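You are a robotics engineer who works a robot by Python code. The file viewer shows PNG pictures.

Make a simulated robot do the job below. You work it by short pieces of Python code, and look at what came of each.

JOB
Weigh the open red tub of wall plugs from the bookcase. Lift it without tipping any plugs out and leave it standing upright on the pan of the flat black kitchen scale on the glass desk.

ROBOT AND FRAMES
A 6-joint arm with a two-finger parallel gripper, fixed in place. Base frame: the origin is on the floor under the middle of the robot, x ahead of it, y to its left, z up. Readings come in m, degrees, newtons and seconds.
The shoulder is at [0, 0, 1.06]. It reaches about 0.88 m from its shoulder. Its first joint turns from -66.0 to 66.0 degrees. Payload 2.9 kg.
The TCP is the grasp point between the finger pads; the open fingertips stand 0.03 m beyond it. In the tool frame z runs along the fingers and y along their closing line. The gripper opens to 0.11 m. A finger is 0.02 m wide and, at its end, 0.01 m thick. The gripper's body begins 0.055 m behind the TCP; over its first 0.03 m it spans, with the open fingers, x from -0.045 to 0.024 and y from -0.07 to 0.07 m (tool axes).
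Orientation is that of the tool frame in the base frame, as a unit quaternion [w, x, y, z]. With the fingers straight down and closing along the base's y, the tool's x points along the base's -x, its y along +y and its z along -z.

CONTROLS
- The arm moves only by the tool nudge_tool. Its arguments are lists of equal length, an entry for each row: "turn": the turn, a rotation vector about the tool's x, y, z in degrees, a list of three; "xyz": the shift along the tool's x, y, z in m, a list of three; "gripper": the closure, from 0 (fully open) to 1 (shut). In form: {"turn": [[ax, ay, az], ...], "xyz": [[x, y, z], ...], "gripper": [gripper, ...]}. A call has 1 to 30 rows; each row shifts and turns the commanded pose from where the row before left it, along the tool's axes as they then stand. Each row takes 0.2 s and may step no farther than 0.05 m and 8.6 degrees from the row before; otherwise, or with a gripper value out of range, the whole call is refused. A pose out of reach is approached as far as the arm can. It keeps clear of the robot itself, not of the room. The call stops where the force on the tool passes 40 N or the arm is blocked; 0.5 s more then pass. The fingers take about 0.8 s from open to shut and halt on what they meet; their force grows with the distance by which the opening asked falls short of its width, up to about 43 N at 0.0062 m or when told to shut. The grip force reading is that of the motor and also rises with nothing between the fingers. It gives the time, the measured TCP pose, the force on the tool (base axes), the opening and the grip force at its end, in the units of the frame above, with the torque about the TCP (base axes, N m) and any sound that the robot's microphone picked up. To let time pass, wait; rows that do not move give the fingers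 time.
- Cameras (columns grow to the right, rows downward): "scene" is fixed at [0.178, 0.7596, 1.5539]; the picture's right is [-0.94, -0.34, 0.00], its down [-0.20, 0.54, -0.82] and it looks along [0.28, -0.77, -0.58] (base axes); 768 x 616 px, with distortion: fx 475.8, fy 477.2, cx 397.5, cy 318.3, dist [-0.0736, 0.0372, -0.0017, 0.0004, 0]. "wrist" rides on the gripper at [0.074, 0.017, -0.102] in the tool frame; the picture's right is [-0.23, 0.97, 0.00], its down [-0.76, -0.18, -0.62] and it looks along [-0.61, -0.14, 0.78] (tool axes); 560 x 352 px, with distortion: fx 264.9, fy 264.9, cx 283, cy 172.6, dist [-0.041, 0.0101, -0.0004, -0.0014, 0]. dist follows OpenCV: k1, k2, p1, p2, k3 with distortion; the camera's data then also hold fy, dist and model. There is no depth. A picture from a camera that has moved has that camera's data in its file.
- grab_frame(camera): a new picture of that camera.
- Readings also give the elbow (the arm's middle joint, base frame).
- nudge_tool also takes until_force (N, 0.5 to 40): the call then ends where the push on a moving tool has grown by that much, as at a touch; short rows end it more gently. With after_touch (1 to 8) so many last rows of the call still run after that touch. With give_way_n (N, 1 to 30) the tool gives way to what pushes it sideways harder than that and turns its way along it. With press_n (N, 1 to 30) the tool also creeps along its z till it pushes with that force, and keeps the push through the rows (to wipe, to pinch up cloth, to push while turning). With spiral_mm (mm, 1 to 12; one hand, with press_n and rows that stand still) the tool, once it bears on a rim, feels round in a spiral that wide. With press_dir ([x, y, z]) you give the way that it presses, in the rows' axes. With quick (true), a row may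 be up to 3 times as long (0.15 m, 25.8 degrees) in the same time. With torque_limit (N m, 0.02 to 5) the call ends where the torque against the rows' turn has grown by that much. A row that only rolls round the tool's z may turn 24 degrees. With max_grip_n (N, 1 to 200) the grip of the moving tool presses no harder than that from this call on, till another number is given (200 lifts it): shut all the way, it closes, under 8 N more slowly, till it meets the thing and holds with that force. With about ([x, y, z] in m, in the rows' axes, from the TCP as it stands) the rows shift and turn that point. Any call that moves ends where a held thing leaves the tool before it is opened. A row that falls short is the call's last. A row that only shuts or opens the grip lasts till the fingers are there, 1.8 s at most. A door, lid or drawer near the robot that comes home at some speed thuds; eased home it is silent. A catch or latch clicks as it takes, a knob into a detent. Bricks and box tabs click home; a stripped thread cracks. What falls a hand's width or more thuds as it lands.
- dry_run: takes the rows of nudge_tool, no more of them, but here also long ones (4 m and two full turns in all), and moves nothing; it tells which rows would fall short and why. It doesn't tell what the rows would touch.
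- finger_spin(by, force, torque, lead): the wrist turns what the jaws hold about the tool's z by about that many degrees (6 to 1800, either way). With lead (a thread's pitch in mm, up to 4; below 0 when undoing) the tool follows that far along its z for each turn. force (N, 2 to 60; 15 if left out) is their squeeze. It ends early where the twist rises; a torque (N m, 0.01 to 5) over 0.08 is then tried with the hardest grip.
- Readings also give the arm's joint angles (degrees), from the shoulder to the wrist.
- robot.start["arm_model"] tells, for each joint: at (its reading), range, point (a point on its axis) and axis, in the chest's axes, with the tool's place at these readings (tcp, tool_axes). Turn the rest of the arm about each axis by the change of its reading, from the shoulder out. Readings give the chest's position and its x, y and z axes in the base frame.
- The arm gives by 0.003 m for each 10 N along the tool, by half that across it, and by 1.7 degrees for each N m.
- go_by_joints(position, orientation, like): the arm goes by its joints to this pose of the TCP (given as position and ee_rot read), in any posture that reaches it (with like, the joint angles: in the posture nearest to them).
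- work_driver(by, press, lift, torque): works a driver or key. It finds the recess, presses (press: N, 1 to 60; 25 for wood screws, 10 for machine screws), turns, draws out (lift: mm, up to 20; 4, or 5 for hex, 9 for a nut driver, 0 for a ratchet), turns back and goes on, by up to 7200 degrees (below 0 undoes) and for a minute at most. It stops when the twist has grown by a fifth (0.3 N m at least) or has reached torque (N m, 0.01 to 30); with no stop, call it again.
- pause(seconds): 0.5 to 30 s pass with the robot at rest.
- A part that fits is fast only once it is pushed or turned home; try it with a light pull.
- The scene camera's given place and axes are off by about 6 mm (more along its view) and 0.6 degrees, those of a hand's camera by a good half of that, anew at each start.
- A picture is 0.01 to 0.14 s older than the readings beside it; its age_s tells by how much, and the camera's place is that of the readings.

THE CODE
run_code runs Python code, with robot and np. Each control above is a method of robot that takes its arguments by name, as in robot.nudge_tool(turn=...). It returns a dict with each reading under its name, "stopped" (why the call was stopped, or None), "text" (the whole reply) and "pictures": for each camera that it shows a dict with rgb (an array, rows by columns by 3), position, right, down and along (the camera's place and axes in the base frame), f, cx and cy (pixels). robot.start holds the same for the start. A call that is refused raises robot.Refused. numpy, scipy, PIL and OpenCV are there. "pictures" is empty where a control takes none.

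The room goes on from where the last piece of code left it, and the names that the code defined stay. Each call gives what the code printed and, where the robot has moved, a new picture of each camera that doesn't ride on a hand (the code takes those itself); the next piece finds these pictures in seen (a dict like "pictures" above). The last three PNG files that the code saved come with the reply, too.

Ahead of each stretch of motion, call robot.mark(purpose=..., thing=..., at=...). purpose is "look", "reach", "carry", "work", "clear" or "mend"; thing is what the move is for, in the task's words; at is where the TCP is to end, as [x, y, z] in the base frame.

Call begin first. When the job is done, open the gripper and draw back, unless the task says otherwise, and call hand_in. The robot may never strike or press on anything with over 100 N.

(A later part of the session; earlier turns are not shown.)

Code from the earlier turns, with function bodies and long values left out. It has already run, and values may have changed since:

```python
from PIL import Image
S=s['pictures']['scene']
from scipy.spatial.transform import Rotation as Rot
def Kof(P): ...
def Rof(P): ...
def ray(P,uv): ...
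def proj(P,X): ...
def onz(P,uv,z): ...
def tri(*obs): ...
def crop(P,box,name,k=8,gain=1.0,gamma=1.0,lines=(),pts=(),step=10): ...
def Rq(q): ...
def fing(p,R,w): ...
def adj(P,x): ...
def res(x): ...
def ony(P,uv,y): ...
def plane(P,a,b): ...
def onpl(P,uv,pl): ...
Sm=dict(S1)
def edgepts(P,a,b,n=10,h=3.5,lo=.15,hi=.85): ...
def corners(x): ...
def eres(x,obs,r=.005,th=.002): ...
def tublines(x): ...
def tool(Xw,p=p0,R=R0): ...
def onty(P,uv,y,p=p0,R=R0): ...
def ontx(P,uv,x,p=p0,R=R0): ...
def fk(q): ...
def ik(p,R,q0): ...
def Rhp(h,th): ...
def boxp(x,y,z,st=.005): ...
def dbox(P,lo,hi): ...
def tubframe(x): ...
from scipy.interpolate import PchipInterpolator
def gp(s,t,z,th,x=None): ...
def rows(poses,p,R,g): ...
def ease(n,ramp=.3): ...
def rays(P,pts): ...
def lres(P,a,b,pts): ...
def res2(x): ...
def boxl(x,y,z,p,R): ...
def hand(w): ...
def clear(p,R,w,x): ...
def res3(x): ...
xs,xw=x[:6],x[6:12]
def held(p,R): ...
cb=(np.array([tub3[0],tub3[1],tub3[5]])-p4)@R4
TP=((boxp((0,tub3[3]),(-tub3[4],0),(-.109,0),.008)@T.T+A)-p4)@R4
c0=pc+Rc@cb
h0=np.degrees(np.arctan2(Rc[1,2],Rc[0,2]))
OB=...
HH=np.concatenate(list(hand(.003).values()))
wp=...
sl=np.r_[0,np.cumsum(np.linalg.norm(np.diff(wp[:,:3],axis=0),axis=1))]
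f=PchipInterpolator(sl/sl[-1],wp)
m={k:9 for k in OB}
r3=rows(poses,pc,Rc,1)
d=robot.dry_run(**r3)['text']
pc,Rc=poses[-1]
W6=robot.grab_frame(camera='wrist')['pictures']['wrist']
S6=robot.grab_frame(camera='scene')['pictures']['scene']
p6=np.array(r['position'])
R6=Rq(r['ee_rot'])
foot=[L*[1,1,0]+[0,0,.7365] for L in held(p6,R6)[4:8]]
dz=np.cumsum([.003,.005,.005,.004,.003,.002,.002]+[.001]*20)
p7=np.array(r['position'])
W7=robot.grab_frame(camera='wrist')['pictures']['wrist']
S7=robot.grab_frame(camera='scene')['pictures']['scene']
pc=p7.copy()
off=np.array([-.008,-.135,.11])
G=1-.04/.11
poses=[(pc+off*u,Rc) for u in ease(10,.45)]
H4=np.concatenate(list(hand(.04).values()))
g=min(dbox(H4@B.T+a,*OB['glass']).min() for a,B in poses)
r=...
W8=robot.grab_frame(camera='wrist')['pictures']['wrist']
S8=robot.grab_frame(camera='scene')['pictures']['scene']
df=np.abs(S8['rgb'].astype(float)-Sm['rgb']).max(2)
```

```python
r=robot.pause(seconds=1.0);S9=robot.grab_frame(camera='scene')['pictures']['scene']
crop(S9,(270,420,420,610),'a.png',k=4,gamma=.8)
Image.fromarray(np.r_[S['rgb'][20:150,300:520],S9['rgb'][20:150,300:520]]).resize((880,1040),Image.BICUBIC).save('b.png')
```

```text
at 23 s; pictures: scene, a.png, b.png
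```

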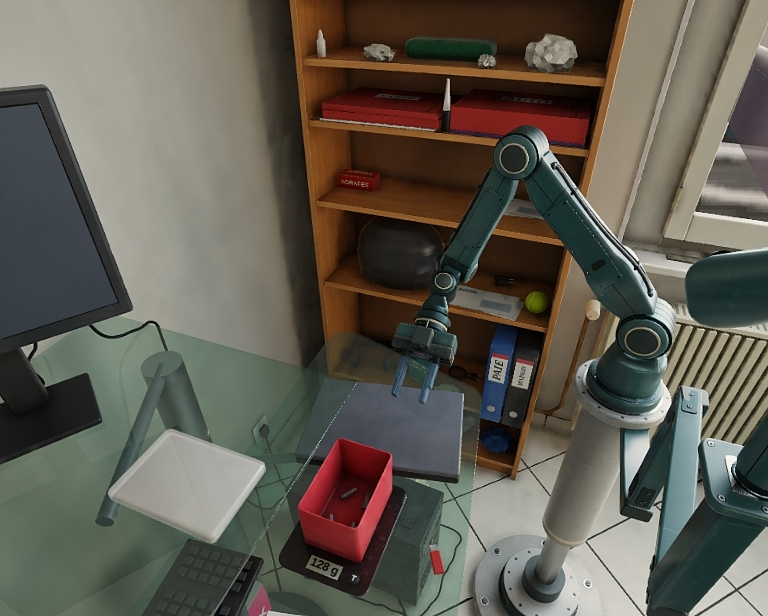

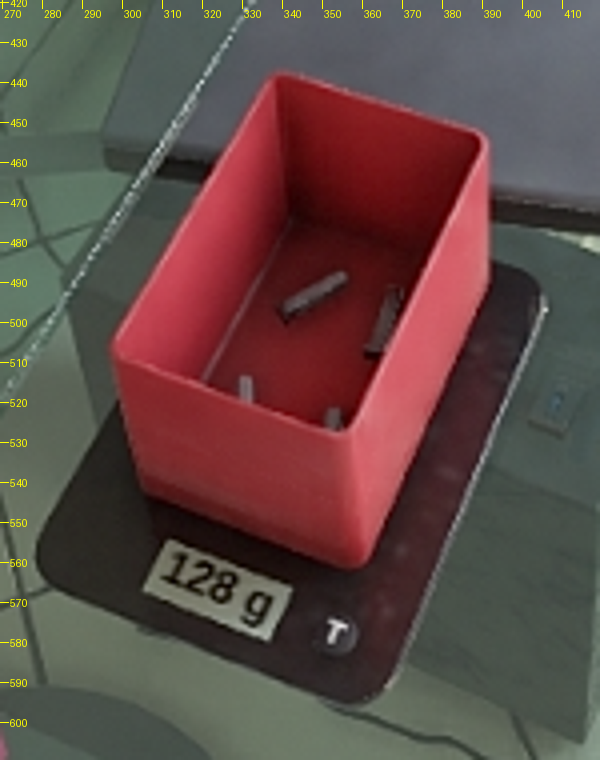

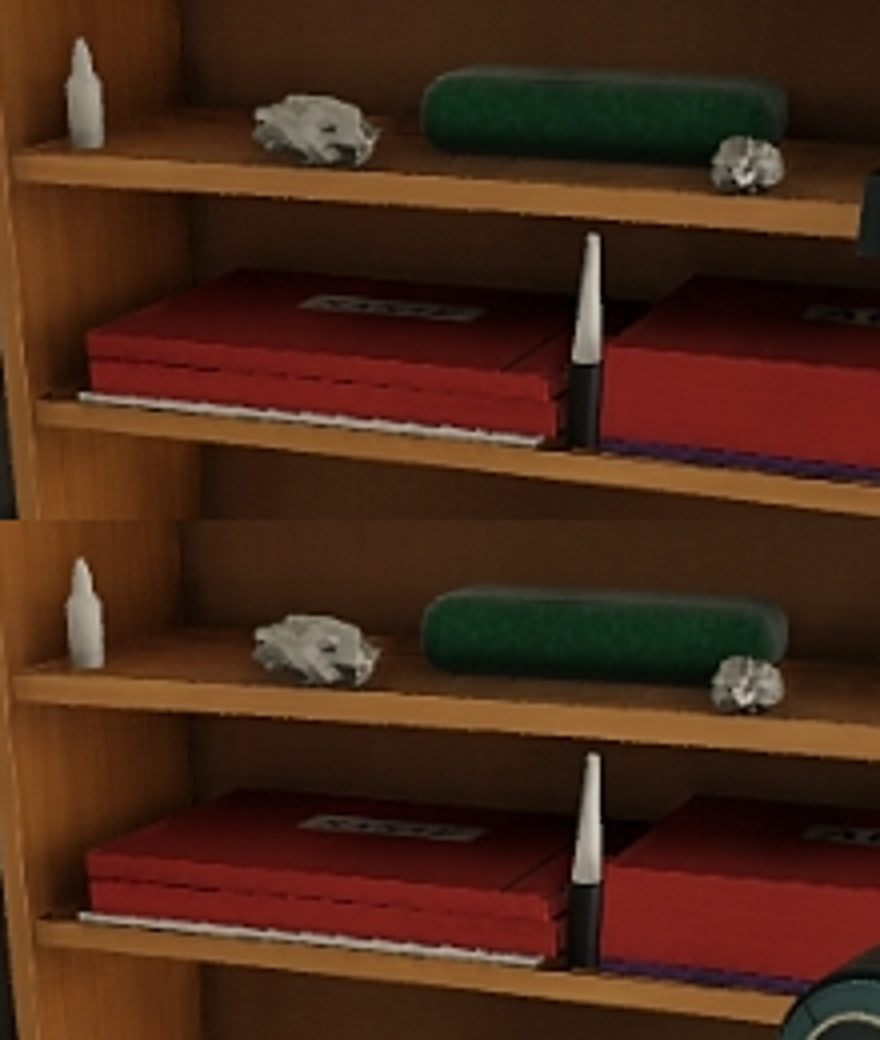

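Request:
hand_in()

```text
Handed in.
```

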